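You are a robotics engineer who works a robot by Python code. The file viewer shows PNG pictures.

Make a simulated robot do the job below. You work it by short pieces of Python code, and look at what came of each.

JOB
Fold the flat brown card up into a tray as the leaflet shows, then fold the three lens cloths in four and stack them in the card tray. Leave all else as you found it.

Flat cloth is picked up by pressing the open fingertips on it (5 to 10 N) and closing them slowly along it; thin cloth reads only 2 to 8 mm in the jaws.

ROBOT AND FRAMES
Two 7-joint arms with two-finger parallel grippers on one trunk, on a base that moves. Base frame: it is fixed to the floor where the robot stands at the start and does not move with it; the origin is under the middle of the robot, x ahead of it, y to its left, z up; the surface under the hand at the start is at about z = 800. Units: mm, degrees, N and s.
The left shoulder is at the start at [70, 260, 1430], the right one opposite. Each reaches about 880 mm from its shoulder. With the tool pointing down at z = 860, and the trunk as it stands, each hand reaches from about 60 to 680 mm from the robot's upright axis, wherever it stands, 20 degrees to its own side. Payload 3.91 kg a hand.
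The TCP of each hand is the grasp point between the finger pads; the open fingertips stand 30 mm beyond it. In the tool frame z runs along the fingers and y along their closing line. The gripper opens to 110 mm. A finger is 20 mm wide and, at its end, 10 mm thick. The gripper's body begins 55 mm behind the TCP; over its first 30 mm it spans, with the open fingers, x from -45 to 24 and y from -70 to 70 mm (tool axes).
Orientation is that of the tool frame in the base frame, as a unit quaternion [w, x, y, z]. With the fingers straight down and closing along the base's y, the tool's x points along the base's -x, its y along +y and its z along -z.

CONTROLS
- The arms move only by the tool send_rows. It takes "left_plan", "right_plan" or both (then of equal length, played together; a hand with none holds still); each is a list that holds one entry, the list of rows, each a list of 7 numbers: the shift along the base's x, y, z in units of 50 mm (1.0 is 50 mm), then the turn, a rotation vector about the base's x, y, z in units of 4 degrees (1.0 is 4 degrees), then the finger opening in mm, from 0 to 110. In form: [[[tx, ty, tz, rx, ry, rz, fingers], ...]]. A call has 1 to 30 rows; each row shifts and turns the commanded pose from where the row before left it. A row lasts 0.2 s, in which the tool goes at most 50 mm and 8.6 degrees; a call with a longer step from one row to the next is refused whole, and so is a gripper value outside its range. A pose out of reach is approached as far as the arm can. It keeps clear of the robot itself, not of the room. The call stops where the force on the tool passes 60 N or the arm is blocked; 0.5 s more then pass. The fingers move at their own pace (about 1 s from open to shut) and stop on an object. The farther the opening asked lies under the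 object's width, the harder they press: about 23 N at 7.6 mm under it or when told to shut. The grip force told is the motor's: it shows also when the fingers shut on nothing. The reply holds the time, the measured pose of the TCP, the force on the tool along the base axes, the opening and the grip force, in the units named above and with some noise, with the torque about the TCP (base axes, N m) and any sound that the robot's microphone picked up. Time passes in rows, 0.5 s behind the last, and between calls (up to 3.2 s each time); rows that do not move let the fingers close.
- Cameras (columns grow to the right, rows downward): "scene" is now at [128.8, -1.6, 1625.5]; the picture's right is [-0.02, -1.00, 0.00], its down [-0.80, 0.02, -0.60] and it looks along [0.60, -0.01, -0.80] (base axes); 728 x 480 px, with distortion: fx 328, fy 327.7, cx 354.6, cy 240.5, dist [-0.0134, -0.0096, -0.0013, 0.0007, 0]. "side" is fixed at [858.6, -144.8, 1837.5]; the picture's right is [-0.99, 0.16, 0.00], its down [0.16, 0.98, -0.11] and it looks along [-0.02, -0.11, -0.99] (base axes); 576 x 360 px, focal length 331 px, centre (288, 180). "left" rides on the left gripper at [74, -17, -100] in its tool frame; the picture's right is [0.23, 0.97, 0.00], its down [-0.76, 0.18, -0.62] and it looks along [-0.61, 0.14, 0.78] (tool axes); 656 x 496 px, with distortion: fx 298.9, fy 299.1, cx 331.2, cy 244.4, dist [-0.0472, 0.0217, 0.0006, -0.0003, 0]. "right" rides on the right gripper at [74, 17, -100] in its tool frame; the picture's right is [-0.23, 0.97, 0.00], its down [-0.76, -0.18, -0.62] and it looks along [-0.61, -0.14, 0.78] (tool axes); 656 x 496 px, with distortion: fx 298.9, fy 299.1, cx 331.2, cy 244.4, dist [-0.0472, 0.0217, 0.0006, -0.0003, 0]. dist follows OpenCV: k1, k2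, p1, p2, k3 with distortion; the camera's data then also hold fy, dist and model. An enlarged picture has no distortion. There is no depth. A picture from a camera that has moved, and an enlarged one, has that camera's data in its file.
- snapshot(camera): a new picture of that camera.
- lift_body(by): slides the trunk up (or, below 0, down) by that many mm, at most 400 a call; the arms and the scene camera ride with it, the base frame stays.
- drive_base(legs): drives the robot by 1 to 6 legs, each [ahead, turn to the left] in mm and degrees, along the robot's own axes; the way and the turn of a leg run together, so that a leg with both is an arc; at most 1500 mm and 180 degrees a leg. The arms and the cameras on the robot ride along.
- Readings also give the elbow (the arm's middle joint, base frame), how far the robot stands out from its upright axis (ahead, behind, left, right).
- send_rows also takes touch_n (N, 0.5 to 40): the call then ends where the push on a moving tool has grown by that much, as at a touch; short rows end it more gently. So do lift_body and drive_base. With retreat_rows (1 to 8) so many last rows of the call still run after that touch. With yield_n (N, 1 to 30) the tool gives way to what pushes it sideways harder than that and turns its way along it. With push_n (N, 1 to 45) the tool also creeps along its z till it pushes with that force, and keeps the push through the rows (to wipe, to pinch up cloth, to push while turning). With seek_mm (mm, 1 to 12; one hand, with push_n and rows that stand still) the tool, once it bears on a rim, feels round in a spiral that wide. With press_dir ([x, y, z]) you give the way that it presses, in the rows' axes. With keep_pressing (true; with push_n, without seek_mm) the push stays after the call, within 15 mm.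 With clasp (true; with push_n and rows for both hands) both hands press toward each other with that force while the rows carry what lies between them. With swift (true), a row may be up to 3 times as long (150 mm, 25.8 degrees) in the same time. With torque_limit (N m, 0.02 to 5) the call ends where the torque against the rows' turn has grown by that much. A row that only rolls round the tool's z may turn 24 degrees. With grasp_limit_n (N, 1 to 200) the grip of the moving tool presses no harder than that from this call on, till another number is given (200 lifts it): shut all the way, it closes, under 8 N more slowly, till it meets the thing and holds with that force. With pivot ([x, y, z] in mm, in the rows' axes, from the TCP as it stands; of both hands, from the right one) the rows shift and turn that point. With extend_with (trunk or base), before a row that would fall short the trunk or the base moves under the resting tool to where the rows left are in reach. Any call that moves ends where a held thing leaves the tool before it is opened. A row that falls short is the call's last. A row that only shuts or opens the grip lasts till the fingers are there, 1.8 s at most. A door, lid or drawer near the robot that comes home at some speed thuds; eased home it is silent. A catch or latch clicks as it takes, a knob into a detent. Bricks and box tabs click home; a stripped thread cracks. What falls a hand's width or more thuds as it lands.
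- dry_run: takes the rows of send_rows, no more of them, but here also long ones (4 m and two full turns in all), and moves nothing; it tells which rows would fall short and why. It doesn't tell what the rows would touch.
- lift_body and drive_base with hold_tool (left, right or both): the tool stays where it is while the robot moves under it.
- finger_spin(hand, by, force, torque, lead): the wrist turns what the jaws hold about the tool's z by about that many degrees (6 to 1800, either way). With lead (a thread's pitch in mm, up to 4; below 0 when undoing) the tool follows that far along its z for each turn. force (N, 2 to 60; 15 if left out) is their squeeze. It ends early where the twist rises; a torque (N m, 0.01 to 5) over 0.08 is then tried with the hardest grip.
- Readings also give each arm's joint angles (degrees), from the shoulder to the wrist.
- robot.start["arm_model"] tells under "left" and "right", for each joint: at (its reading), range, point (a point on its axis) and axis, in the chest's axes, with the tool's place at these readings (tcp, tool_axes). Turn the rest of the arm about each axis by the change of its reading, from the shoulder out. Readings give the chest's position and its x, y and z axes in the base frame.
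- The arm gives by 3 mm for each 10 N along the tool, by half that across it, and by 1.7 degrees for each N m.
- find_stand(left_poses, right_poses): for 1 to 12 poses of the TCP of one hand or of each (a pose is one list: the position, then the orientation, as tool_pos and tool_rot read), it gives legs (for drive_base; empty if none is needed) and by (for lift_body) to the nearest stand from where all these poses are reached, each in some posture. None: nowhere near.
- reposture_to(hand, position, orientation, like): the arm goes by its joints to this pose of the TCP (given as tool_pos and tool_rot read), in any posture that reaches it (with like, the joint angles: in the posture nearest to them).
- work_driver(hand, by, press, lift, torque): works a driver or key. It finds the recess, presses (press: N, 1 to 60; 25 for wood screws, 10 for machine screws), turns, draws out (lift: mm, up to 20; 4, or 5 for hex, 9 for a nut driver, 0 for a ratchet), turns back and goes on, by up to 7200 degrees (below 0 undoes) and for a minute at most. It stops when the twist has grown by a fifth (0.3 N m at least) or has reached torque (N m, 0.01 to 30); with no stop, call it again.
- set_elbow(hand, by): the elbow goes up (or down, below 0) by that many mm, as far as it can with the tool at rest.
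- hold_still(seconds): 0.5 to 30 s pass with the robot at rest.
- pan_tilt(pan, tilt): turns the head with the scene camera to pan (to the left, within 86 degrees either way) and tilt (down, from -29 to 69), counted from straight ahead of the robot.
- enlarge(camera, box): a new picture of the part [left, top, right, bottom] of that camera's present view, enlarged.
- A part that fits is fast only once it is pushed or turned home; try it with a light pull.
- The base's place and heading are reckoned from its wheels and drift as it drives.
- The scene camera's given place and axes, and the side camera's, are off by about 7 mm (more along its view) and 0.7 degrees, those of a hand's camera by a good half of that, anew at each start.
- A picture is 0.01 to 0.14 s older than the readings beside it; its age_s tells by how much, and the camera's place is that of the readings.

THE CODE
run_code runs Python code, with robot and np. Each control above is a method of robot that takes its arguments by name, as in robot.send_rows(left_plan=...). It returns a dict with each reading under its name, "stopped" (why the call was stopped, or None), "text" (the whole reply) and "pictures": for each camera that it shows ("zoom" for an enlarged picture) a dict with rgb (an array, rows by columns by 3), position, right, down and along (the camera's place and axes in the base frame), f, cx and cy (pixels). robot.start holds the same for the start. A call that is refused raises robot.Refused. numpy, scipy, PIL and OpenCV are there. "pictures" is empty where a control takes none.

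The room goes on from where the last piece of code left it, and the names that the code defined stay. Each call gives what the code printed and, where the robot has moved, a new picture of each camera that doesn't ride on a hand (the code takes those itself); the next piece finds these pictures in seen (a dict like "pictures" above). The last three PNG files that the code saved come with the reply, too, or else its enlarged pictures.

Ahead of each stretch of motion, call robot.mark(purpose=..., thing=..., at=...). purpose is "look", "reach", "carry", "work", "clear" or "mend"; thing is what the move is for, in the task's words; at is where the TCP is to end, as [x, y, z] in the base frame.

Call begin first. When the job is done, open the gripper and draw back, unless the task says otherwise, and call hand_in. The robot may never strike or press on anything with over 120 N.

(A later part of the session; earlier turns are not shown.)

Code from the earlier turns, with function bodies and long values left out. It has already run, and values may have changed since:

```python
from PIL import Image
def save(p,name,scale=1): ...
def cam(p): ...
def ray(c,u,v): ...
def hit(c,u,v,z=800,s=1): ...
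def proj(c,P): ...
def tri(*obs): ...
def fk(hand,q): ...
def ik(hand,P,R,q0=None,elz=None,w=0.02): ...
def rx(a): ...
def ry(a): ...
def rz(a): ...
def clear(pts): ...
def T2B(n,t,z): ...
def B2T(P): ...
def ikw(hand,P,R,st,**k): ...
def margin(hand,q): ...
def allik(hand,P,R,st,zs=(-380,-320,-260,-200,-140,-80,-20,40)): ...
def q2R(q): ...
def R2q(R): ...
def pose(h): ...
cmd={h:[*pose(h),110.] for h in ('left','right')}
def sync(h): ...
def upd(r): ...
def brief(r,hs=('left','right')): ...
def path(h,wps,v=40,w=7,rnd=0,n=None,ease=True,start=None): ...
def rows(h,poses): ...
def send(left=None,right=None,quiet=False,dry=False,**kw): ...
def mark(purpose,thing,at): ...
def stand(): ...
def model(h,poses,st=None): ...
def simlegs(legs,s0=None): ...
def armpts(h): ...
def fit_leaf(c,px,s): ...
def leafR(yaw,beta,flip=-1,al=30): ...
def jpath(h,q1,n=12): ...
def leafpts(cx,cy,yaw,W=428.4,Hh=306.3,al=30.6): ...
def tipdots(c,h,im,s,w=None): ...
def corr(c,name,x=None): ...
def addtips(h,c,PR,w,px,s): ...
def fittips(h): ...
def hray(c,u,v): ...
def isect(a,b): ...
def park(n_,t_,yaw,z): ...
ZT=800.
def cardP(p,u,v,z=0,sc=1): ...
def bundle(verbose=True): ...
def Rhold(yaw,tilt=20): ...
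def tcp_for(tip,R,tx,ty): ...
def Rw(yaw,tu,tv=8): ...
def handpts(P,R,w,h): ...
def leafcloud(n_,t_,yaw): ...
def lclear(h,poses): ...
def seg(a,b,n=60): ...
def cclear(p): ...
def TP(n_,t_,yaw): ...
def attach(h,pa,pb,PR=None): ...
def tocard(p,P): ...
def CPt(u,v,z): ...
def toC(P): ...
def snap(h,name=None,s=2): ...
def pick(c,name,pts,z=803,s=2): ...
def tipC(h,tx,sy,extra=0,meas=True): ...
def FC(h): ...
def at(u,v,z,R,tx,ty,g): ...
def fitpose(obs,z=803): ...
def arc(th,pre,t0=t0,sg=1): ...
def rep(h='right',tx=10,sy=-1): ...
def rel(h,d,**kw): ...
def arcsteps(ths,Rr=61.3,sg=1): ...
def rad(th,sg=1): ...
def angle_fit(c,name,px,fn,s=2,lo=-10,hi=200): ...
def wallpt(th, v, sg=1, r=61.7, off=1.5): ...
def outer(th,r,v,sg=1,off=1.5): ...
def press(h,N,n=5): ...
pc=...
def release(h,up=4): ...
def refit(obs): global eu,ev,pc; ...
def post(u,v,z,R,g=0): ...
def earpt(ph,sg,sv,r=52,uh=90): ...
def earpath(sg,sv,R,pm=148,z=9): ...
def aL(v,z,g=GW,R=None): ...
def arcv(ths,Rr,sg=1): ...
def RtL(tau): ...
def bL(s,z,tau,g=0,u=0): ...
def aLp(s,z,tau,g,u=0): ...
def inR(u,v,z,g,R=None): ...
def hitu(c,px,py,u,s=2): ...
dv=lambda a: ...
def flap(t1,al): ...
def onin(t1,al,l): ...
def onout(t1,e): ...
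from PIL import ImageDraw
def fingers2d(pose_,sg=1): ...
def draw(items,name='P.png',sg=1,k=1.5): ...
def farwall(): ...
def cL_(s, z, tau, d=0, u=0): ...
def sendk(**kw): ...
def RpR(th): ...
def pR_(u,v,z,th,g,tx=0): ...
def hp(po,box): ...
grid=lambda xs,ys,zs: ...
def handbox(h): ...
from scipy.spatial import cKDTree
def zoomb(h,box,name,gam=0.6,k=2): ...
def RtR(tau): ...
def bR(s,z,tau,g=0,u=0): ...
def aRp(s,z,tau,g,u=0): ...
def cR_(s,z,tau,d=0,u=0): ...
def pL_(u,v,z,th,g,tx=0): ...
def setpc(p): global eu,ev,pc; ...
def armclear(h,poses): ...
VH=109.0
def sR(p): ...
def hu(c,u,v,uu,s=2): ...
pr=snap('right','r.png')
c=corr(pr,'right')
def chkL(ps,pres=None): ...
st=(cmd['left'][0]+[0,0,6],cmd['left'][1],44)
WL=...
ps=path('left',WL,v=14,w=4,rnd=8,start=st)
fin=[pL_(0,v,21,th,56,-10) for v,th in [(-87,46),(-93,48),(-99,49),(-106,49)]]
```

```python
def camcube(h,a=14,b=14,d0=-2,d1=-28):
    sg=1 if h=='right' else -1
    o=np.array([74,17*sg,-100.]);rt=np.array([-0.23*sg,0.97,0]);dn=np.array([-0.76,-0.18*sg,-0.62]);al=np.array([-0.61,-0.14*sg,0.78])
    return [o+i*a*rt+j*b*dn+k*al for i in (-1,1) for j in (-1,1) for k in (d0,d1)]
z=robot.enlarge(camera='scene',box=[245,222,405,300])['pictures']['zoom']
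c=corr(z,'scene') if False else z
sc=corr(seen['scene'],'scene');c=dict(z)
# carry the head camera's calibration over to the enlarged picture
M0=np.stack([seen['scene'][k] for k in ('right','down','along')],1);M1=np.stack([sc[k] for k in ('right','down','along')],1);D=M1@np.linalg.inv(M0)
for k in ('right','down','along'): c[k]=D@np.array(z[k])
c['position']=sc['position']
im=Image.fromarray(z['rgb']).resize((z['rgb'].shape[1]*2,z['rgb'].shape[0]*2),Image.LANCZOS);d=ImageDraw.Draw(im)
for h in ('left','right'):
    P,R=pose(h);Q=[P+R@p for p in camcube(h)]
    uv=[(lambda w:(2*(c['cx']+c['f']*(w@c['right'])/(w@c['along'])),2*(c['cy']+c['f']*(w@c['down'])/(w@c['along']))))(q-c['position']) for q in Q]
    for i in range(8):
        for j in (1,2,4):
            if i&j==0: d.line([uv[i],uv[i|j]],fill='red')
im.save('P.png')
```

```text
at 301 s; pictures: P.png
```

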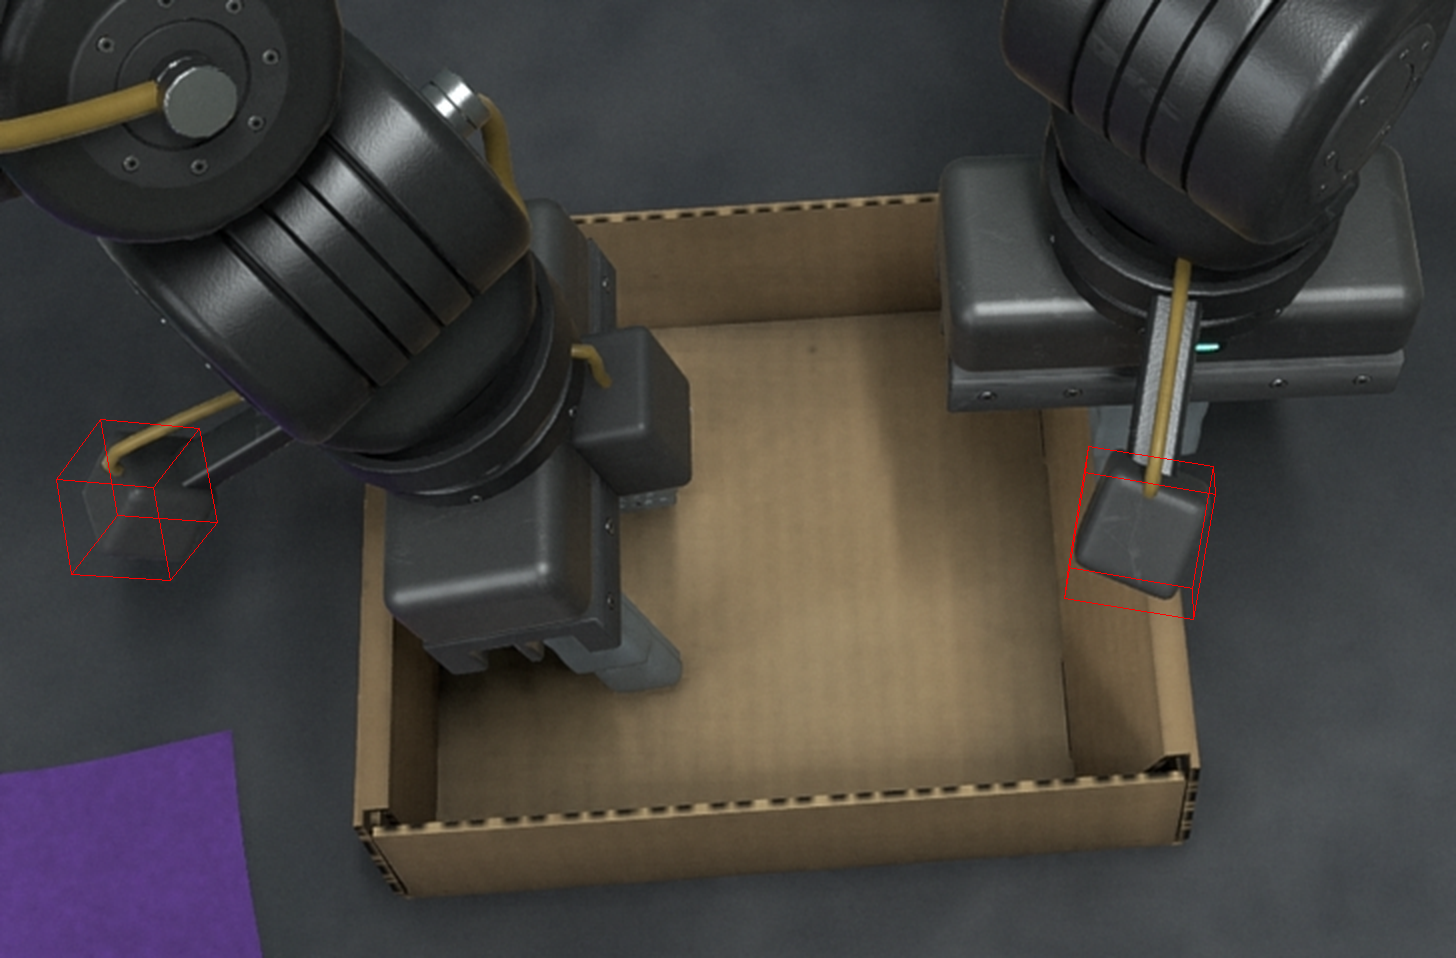

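```python
def cubepts(h):
    C8=np.array(camcube(h,12.5,12.5,-1,-25));o=[]
    for i in range(8):
        for j in (1,2,4):
            if i&j==0: o+=[C8[i]+(C8[i|j]-C8[i])*s for s in np.linspace(0,1,8)]
    return o
def camcl(po):
    Q=hp(po,cubepts('left'));dv_=np.maximum(np.maximum(98.5-Q[:,1],Q[:,1]-110),0);dz=np.maximum(Q[:,2]-65,0)
    return round(float(np.hypot(dv_,dz).min()),1)
for v,z in [(-62,30),(-75,30),(-79,30),(-81,22),(-87,21),(-93,21),(-99,21)]:
    print(v,z,[(th,camcl(pL_(0,v,z,th,56,-10)),chkL([pL_(0,v,z,th,56,-10)])[0][2]) for th in (30,34,38,42,46,50)])
print([(tau,[chkL([pL_(0,-84,24,th,56,-10)],cR_(-8,66,tau))[0][2] for th in (30,34,38,42)]) for tau in (3,10,20,40)])
```

```text
-62 30 [(30, 27.0, 3), (34, 15.6, 6), (38, 4.3, 15), (42, 0.0, 22), (46, 0.0, 29), (50, 0.0, 37)]
-75 30 [(30, 31.9, 2), (34, 19.7, 3), (38, 7.3, 4), (42, 0.0, 12), (46, 0.0, 21), (50, 0.0, 28)]
-79 30 [(30, 33.4, 3), (34, 20.9, 3), (38, 8.3, 4), (42, 0.0, 9), (46, 0.0, 18), (50, 0.0, 26)]
-81 22 [(30, 26.8, 1), (34, 14.3, 1), (38, 4.3, 4), (42, 1.7, 14), (46, 0.0, 22), (50, 0.0, 30)]
-87 21 [(30, 29.1, 3), (34, 17.6, 2), (38, 10.3, 2), (42, 7.7, 9), (46, 6.0, 19), (50, 5.2, 28)]
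-93 21 [(30, 33.2, 2), (34, 22.6, 3), (38, 16.3, 3), (42, 13.7, 5), (46, 12.0, 14), (50, 11.2, 24)]
-99 21 [(30, 37.7, 2), (34, 28.0, 0), (38, 22.3, 4), (42, 19.7, 7), (46, 18.0, 11), (50, 17.2, 20)]
[(3, [3, 1, 4, 13]), (10, [4, 6, 16, 25]), (20, [16, 26, 35, 43]), (40, [52, 60, 68, 75])]
at 301 s; pictures: none, as the robot has not moved
```

```python
def eR(s,z,tau): return at(0,-(VH+s),z,RtR(tau),0,-7,0)    # outer edge of the shut right fingertips
def edgeR(meas=True):
    P,R=pose('right') if meas else cmd['right'][:2];return sR(toC(P+R@[0,-7,30])).round(1)
print(edgeR(),edgeR(False))
st=(pose('left')[0]+[0,0,4],cmd['left'][1],44)
LA=path('left',[pL_(0,20,20,17,50,-10),pL_(0,-30,28,28,56,-10)],v=20,w=5,rnd=8,start=st,ease=False)
LB=path('left',[pL_(0,-74,26,35,56,-10)],n=6,start=LA[-1],ease=False)
LC=path('left',[pL_(0,-86,22,40,56,-10)],n=8,start=LB[-1],ease=False)
RA=[tuple(cmd['right'])]*len(LA)
RB=[eR(-2.8-1.2*k,47.6+3.6*k,3+14*k) for k in np.arange(1,7)/6]
RC=[eR(-4-2.8*k,51.2+6.3*k,17+23*k) for k in np.arange(1,9)/8]
Lp=LA+LB+LC;Rp=RA+RB+RC
def lift_(po,dz): return (po[0]+[0,0,dz],po[1],po[2])
print([(camcl(l),chkL([l],lift_(r_,64.8-sR(toC(r_[0]+r_[1]@[0,-7,30]))[2]))[0][2]) for l,r_ in zip(Lp,Rp)])
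r=send(left=Lp,right=Rp,dry=True)
```

```text
[ 0.4 -3.8 65. ] [-0.  -2.8 47.6]
[(52.1, 47), (39.0, 34), (26.3, 22), (22.8, 23), (19.5, 24), (16.6, 24), (15.5, 25), (14.1, 26), (12.5, 28), (10.5, 33), (8.5, 39), (6.5, 44), (5.1, 50), (4.8, 55), (5.7, 61), (6.8, 66), (7.9, 70)]
every row is in reach
at 301 s; pictures: scene, side
```

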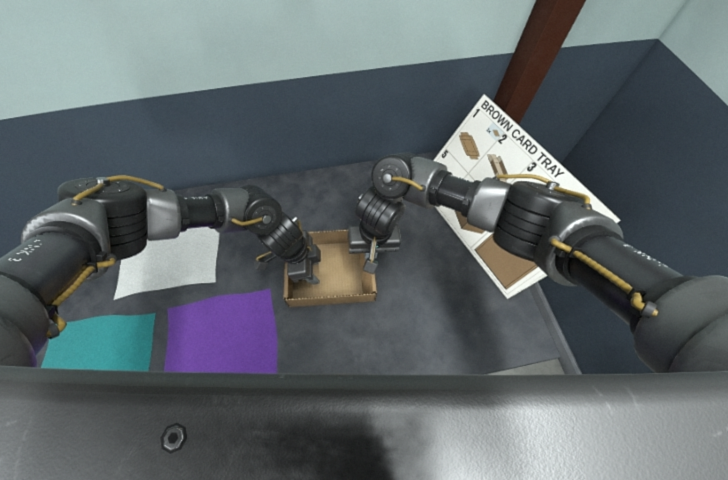

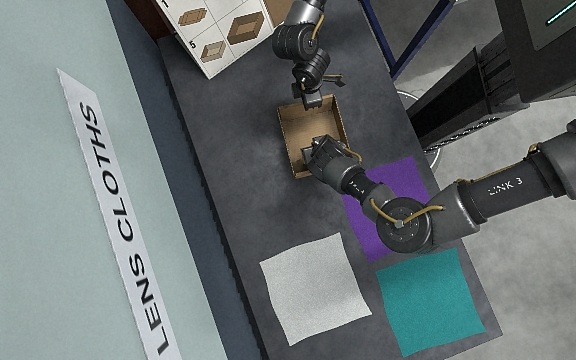

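```python
mark('work','inner wall of the right end',pL_(0,-86,22,35,56,-10)[0])
release('left')
st=tuple(cmd['left'])
LA=path('left',[pL_(0,20,20,17,50,-10),pL_(0,-28,28,27,56,-10)],v=20,w=5,rnd=8,start=st,ease=False)
LB=path('left',[pL_(0,-73,26,32,56,-10)],n=6,start=LA[-1],ease=False)
LC=path('left',[pL_(0,-86,22,35,56,-10)],n=8,start=LB[-1],ease=False)
RA=[tuple(cmd['right'])]*len(LA)
Lp=LA+LB+LC;Rp=RA+RB+RC
cl=[(camcl(l),chkL([l],lift_(r_,64.8-sR(toC(r_[0]+r_[1]@[0,-7,30]))[2]))[0][2]) for l,r_ in zip(Lp,Rp)];print(cl)
assert min(min(c) for c in cl)>=10
r=sendk(left=Lp,right=Rp)
print(edgeR(),FC('right'),sR(tipC('left',-10,1)),FC('left'))
pr=snap('right','r.png');pl=snap('left','l.png');zoomb('scene',[270,200,430,320],'z.png',0.8,1)
```

```text
released left [-0.03 -0.3  -0.2 ] rose 1.7 for 19.9
[(52.8, 47), (40.6, 34), (28.9, 22), (26.2, 22), (23.7, 22), (21.7, 21), (21.5, 21), (21.5, 22), (21.3, 22), (20.3, 27), (19.2, 32), (18.0, 37), (17.0, 42), (16.1, 47), (15.4, 51), (15.0, 56), (14.9, 60)]
t 306.7 stopped: None
  left [ 755.  -447.3  839.2] z [0.057, -0.57, -0.82] F [-0.4, 4.1, 0.7] M [0.07, 0.01, 0.0] w 56.0 g 0.1 q [48.9, 15.6, -97.4, 68.0, -29.6, -4.6, 43.0] el [633.0, -130.0, 1184.0]
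  right [ 760.3 -503.   893.3] z [-0.063, 0.64, -0.765] F [0.0, -6.0, 11.1] M [-0.06, 0.0, -0.03] w 0.0 g 17.1 q [41.0, 20.6, -67.7, 71.6, -53.6, -5.8, 112.0] el [616.0, -829.0, 1165.0]
  > left joints allow a turn about the tool's z of: [250.0, -200.0]
  > right joints allow a turn about the tool's z of: [90.0, -330.0]
  > stops so far: 5, the hardest at 78 N
[ 3.2 -6.8 65.8] [-0.61 -5.97 11.1 ] [ 31.53 -23.55  20.24] [0.02 4.12 0.7 ]
at 307 s; pictures: scene, side, r.png, l.png, z.png
```

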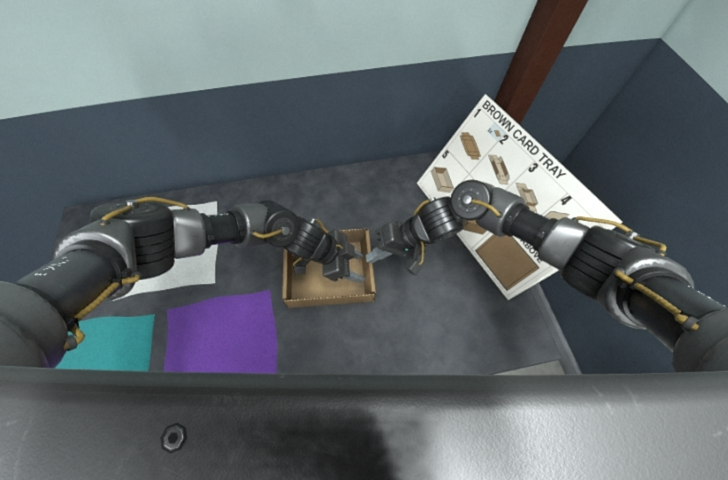

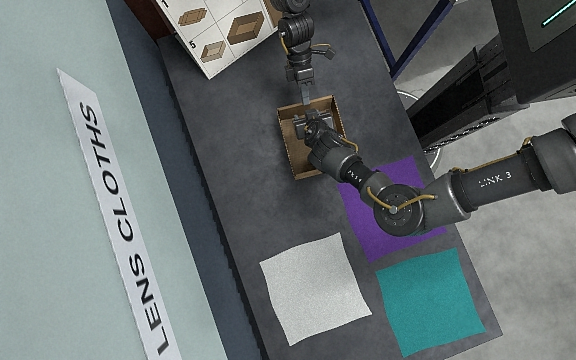

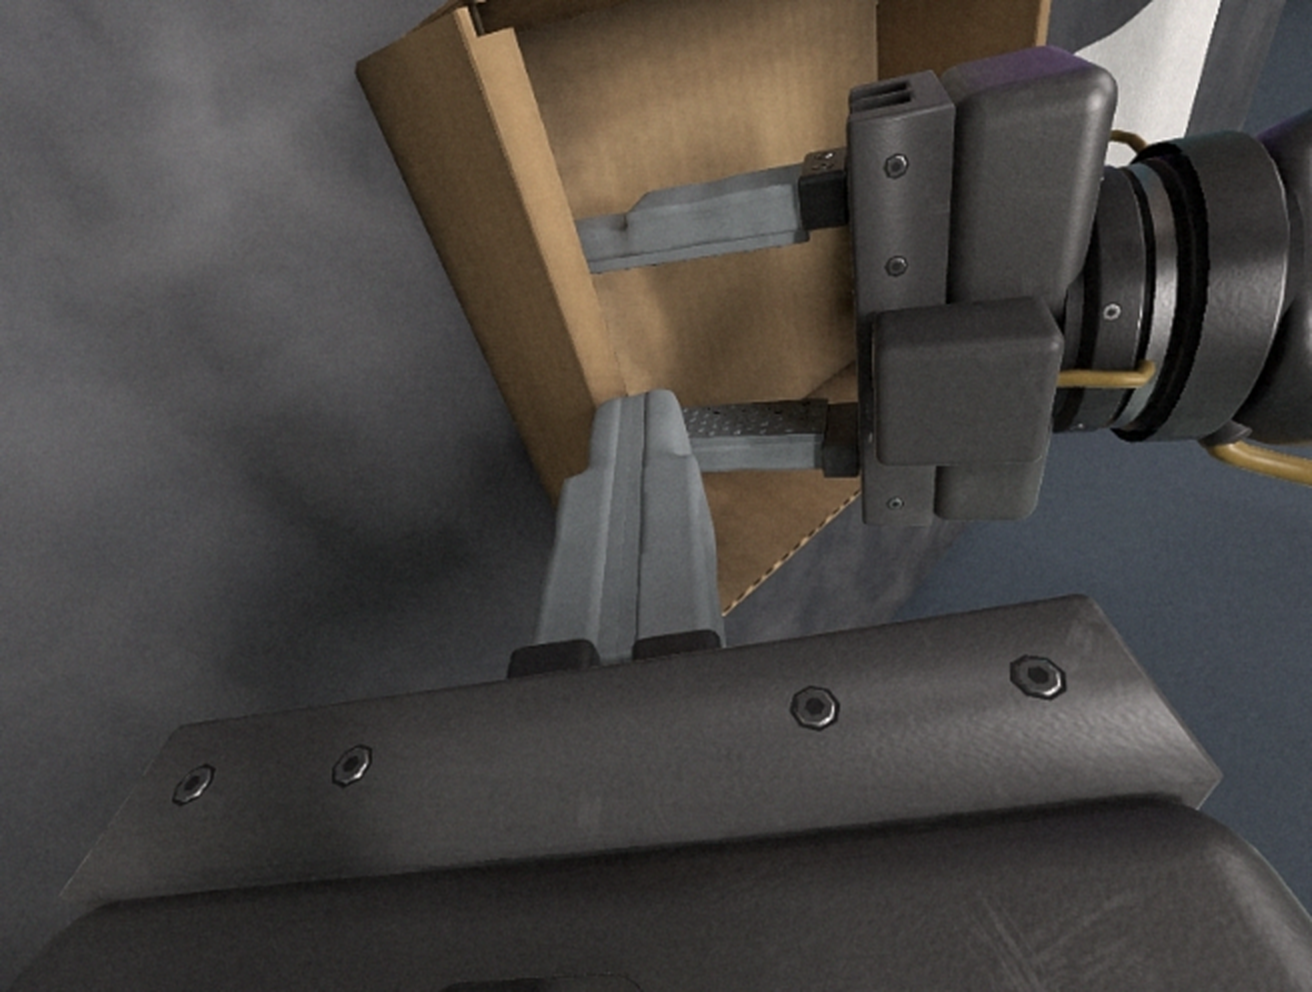

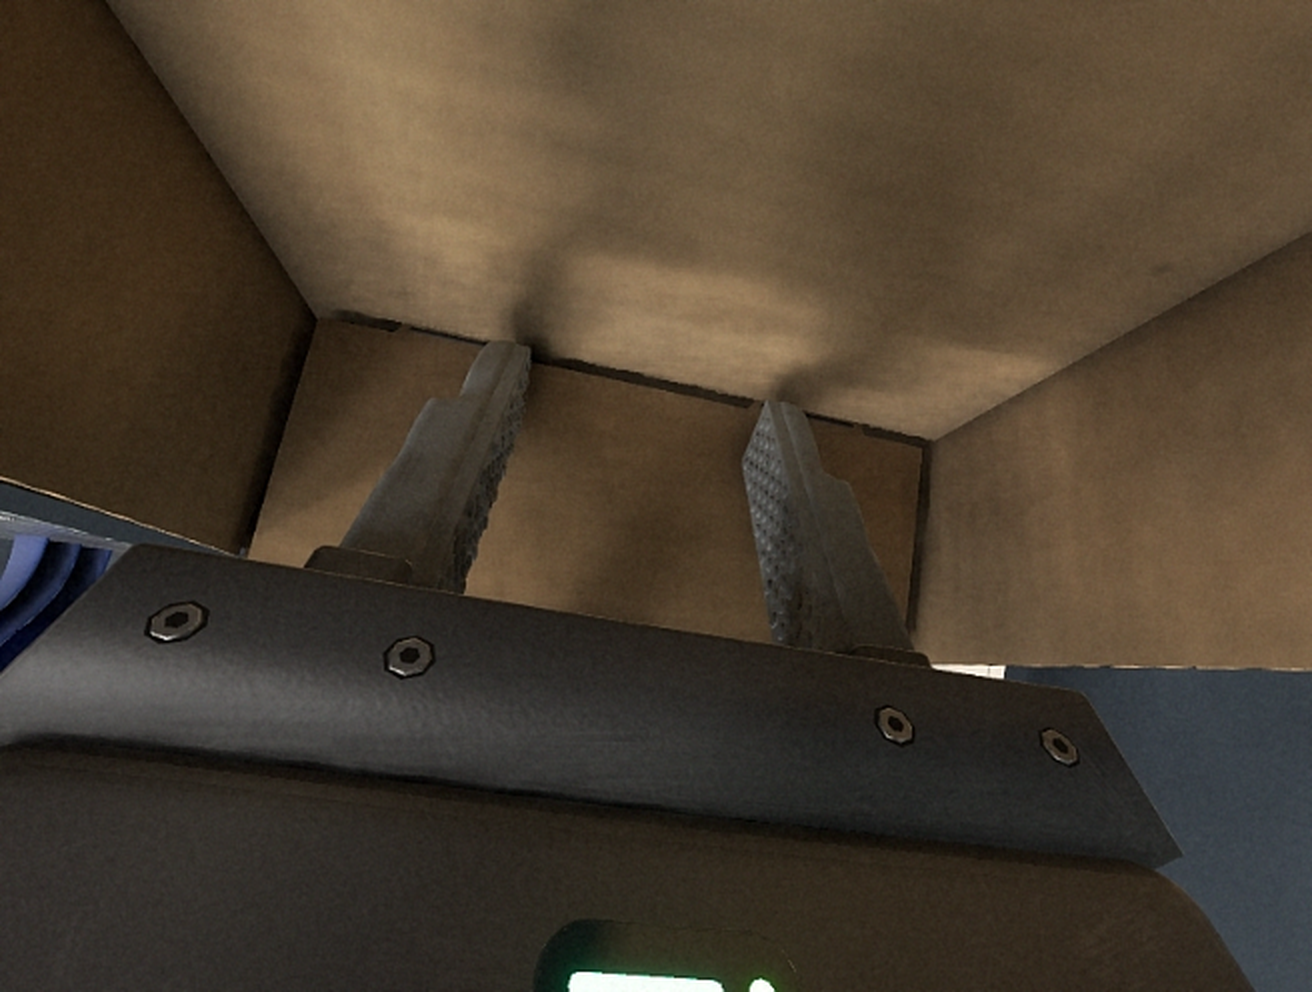

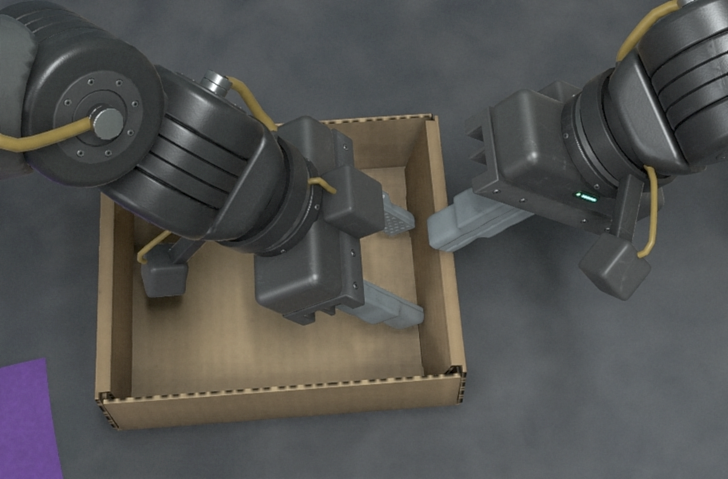

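```python
print([sR(p).round(1) for p in pick(pr,'right',[(357,70)],z=ZT+1.5)])
print('rim',[sR(p).round(1) for p in pick(pr,'right',[(455,12),(476,36),(594,398)],z=ZT+64.5)],[sR(p).round(1) for p in pick(pr,'right',[(512,29),(626,392)],z=ZT+67)])
print('floor line',[sR(p).round(1) for p in pick(pl,'left',[(316,318),(400,325),(750,402),(932,441),(108,0),(1311,232)],z=ZT+2.5)])
zoomb('left',[140,140,290,200],'z2.png',0.6,2)
```

```text
[array([-82.6,  -3.9,   1.5])]
rim [array([-83.5,  -3.5,  64.5]), array([-79.8,  -5.7,  64.5]), array([-8.4, -4.2, 64.5])] [array([-79.3, -11.4,  67. ]), array([ -6.7, -11.6,  67. ])]
floor line [array([-81.5, -18. ,   2.5]), array([-59.4, -23.7,   2.5]), array([ 32.6, -22.8,   2.5]), array([ 87.4, -23.7,   2.5]), array([-81.1, -95.4,   2.5]), array([  87.1, -113.2,    2.5])]
at 307 s; pictures: z2.png
```

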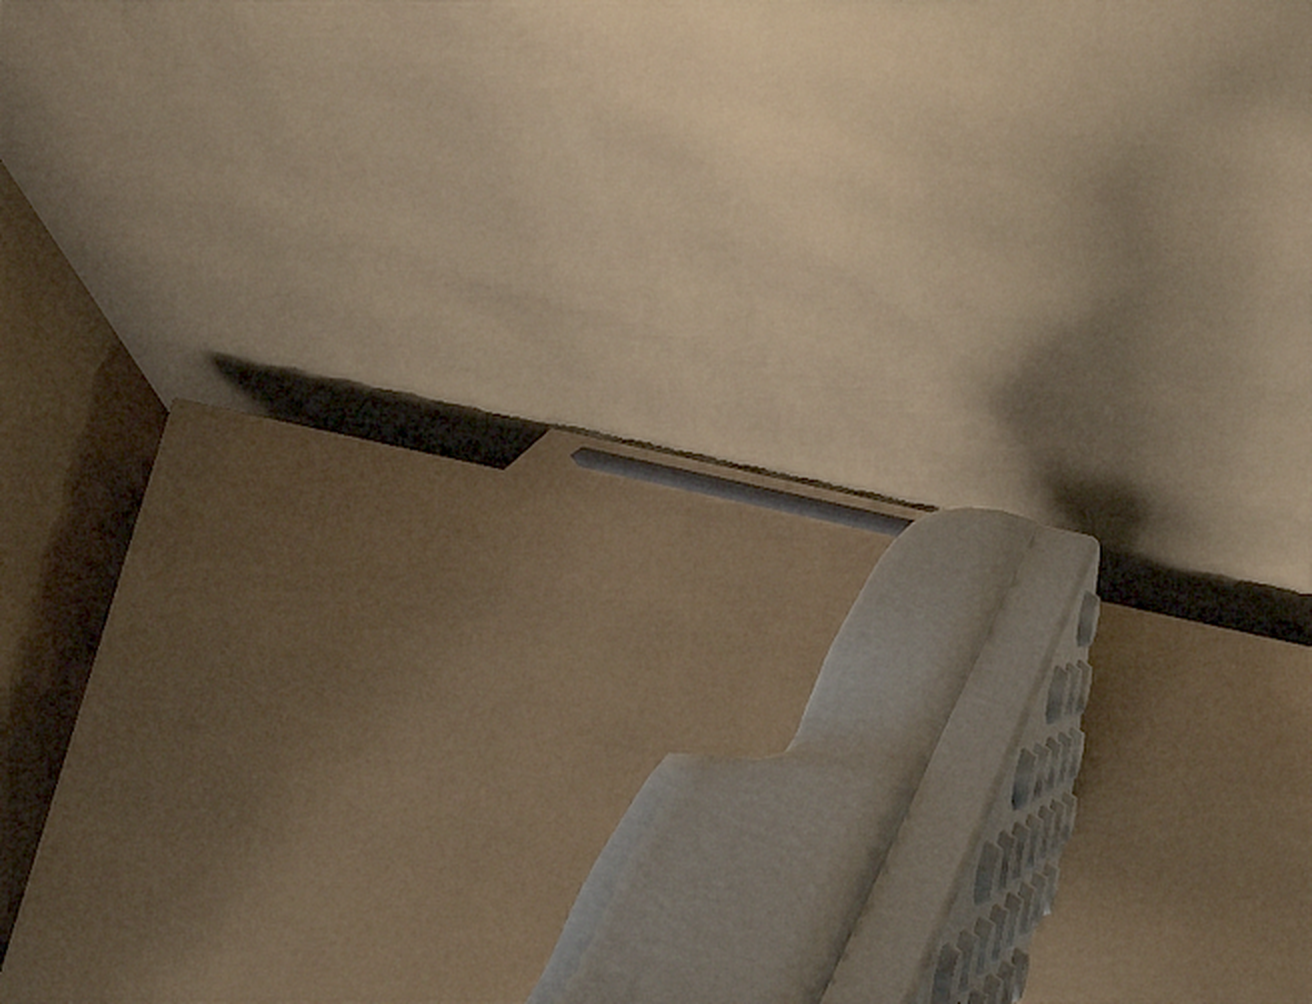

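```python
p_=CPt(2.7,3.0,0);setpc([p_[0],p_[1],pc[2]])
print(edgeR(),edgeR(False),sR(tipC('left',-10,1,meas=False)))
Lp=path('left',[pL_(0,-104.5,26,39,56,-10)],n=9);Rp=path('right',[eR(-5.5,55.5,40)],n=9)
mark('work','inner wall of the right end',Lp[-1][0])
r=sendk(left=Lp,right=Rp)
print(edgeR(),FC('right'),sR(tipC('left',-10,1)),FC('left'))
pr=snap('right','r.png');pl=snap('left','l.png');zoomb('left',[140,140,290,200],'z2.png',0.6,2)
print([sR(p).round(1) for p in pick(pr,'right',[(357,70)],z=ZT+1.5)])
```

```text
[ 0.5 -3.8 65.8] [-2.7 -3.8 57.5] [ 25.3 -20.   22. ]
t 308.8 stopped: None
  left [ 757.2 -456.3  840. ] z [0.062, -0.616, -0.785] F [-1.1, 11.2, -0.3] M [0.21, 0.02, -0.08] w 56.0 g 0.0 q [47.9, 15.0, -96.5, 65.9, -27.7, -1.4, 41.6] el [629.0, -133.0, 1179.0]
  right [ 760.9 -502.9  893.7] z [-0.067, 0.64, -0.765] F [-2.8, -11.2, 18.8] M [-0.07, 0.05, 0.03] w 0.0 g 17.3 q [41.3, 20.3, -67.8, 70.8, -53.9, -5.4, 111.8] el [618.0, -827.0, 1166.0]
  > left joints allow a turn about the tool's z of: [250.0, -200.0]
  > right joints allow a turn about the tool's z of: [100.0, -330.0]
  > stops so far: 5, the hardest at 78 N
[ 1.  -3.9 66.2] [ -3.92 -10.86  18.8 ] [ 30.14 -10.41  22.46] [ 0.04 11.25 -0.3 ]
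[array([-85. ,  -0.7,   1.5])]
at 309 s; pictures: scene, side, r.png, l.png, z2.png
```

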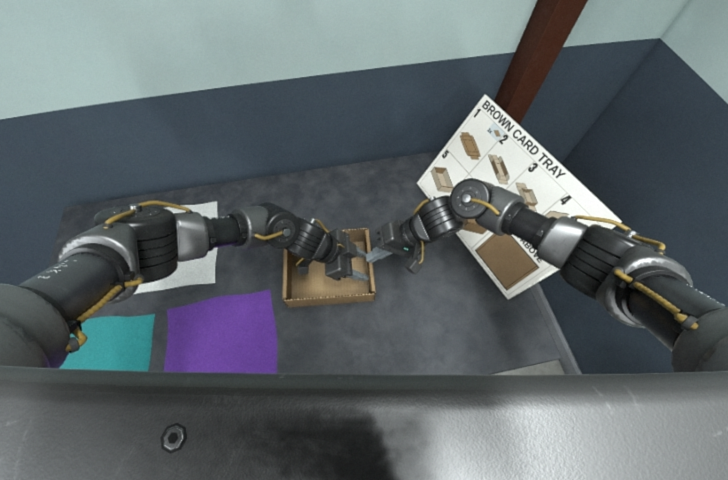

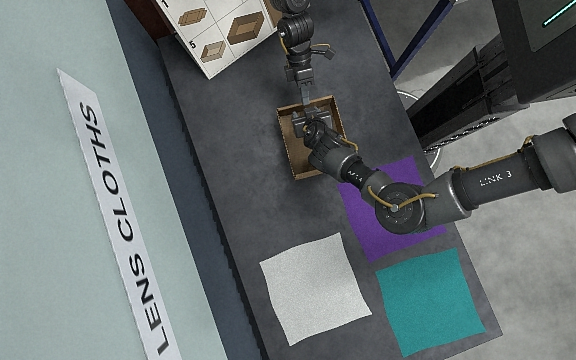

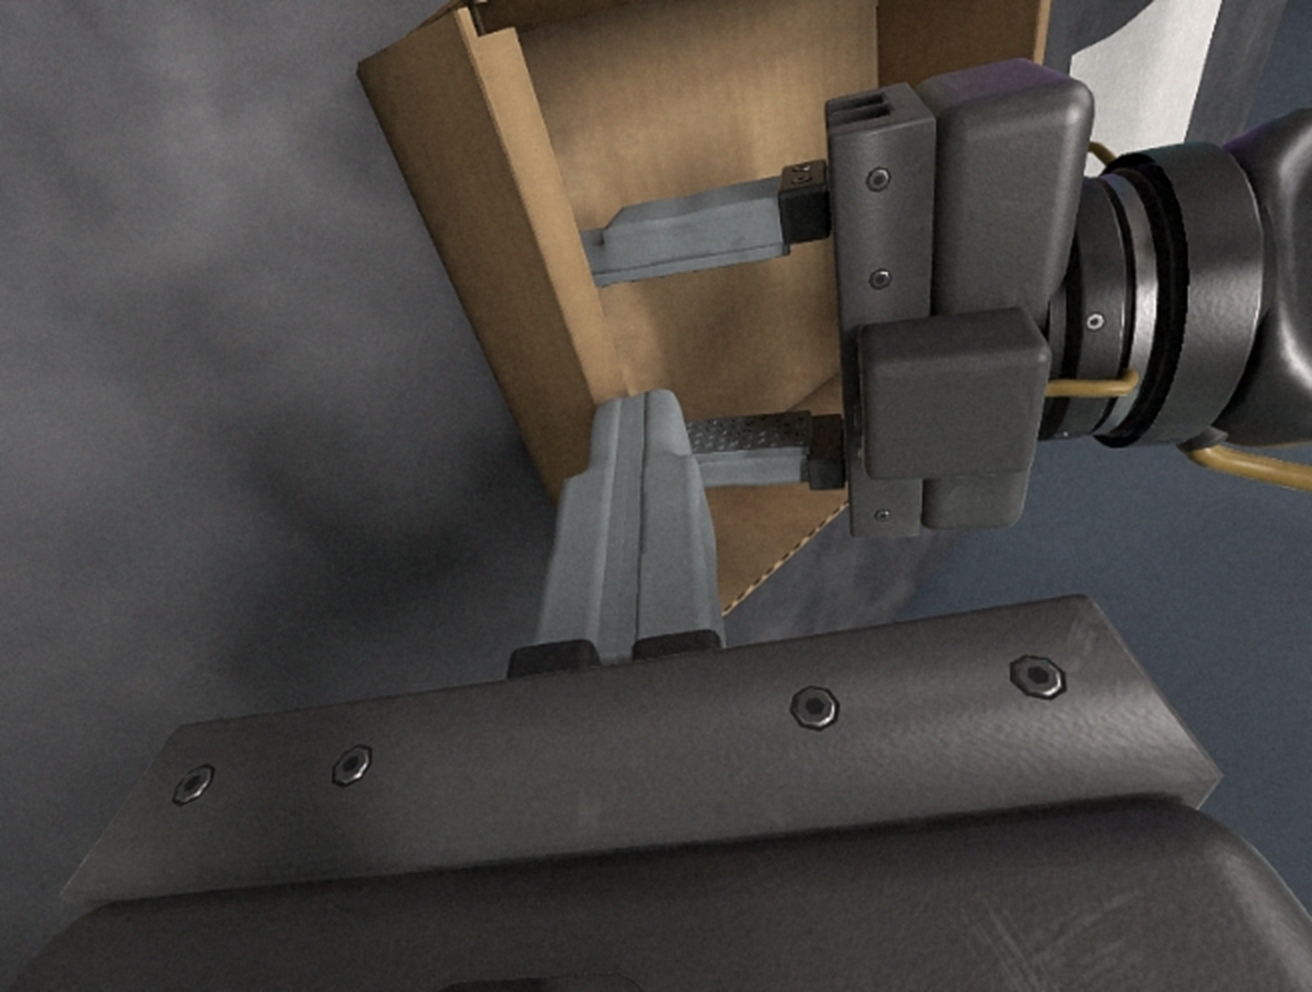

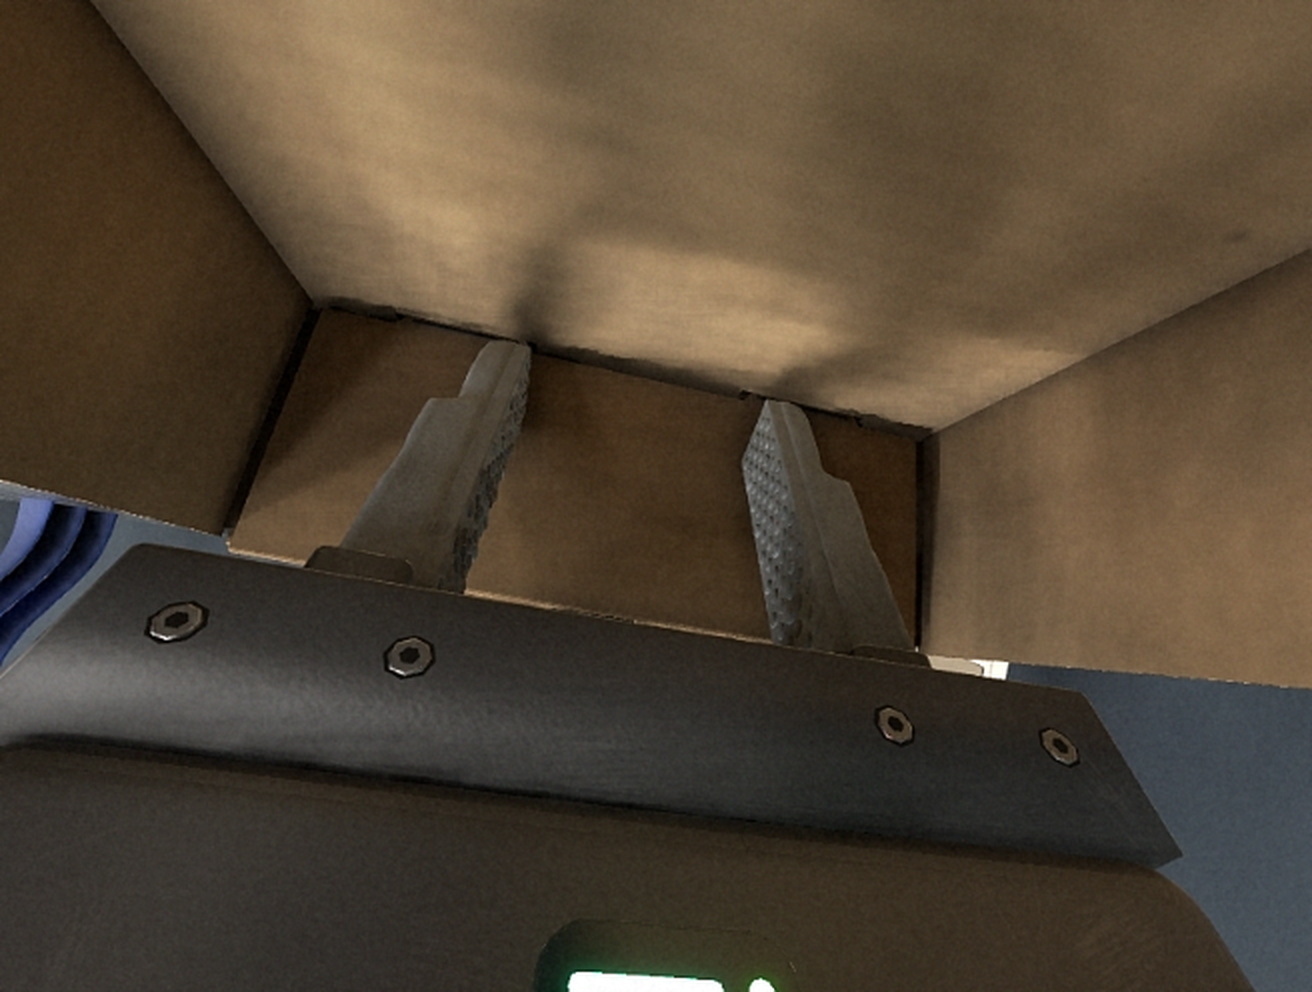

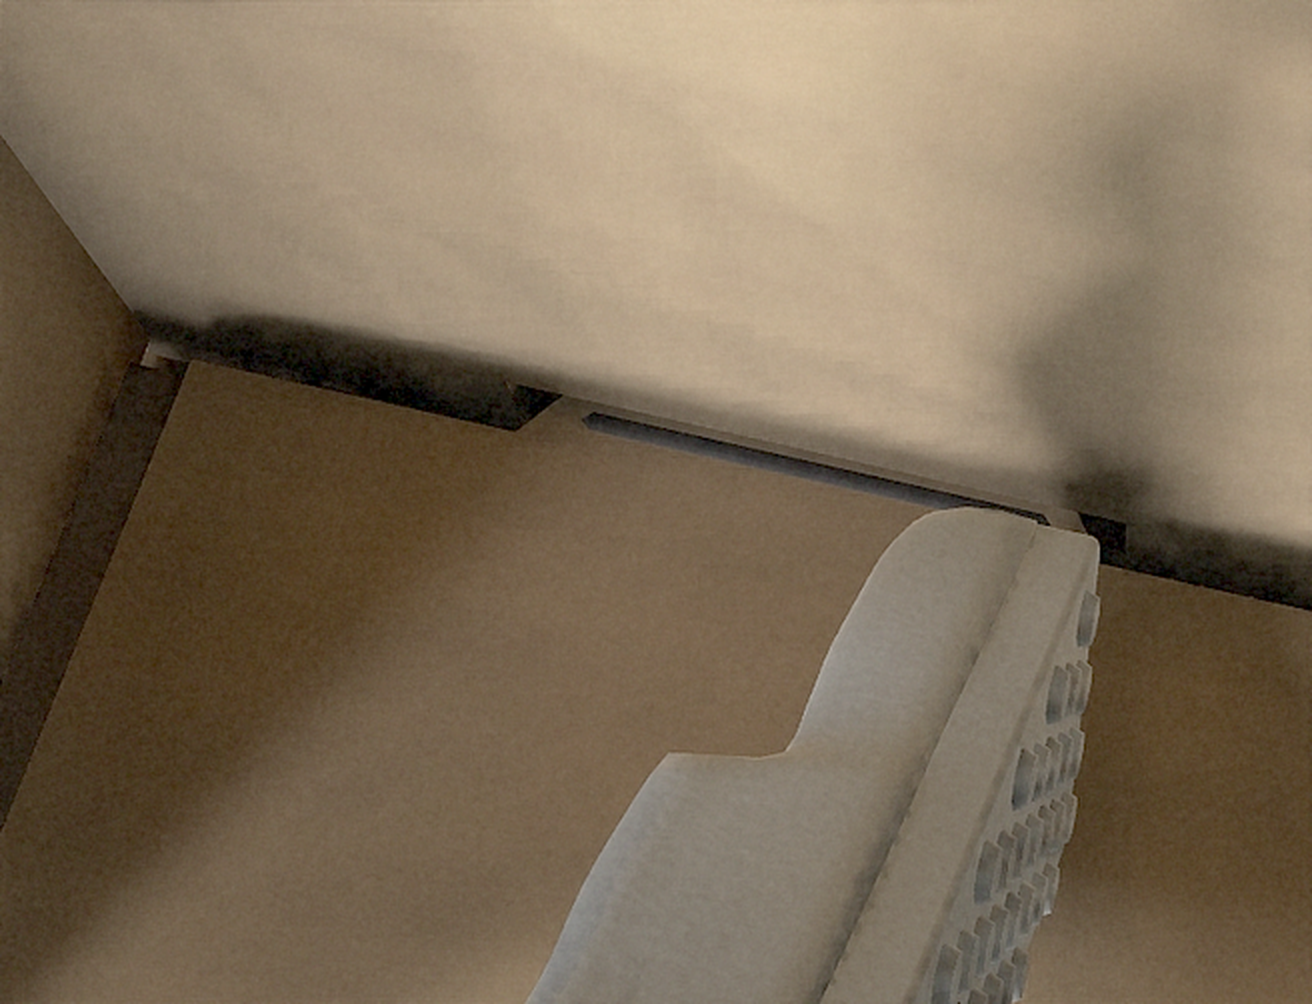

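```python
n=14
Lp=path('left',[pL_(0,-102.8,24,45,56,-10),pL_(0,-102.5,22,50,56,-10)],n=10);Lp+=[Lp[-1]]*(n-10)
Rp=path('right',[eR(-4.2,52,20),eR(-3.0,46.5,3)],n=n)
cl=[(camcl(l),chkL([l],lift_(r_,64.8-sR(toC(r_[0]+r_[1]@[0,-7,30]))[2]))[0][2]) for l,r_ in zip(Lp,Rp)];print(cl)
assert min(min(c) for c in cl)>=12
mark('work','tabs of the right end',Rp[-1][0]+[0,0,18])
r=sendk(left=Lp,right=Rp)
print(edgeR(),FC('right'),sR(tipC('left',-10,1)),FC('left'))
pr=snap('right','r.png');pl=snap('left','l.png');zoomb('left',[140,140,290,220],'z2.png',0.6,2)
```

```text
[(26.6, 52), (25.6, 51), (24.5, 49), (23.4, 48), (22.5, 47), (21.8, 45), (21.4, 43), (21.0, 41), (20.8, 39), (20.7, 35), (20.7, 29), (20.7, 24), (20.7, 19), (20.7, 17)]
t 311.9 stopped: None
  left [ 756.2 -453.3  831.2] z [0.081, -0.76, -0.645] F [-0.3, 6.2, -0.2] M [0.05, 0.03, -0.05] w 56.0 g 0.1 q [43.1, 16.1, -94.3, 59.7, -19.6, 12.2, 35.1] el [607.0, -127.0, 1159.0]
  right [ 759.8 -480.   893.6] z [-0.002, 0.048, -0.999] F [-5.0, -3.6, 31.6] M [-0.22, 0.09, -0.05] w 0.0 g 17.6 q [52.0, 2.4, -79.3, 62.5, -74.7, -35.0, 136.3] el [668.0, -706.0, 1203.0]
  > left joints allow a turn about the tool's z of: [240.0, -210.0]
  > right joints allow a turn about the tool's z of: [90.0, -340.0]
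  > heard: click, click
  > stops so far: 5, the hardest at 78 N
[ 2.3 -7.3 63.3] [-5.34 -3.07 31.6 ] [ 29.55 -10.54  19.45] [ 0.33  6.2  -0.2 ]
at 312 s; pictures: scene, side, r.png, l.png, z2.png
```

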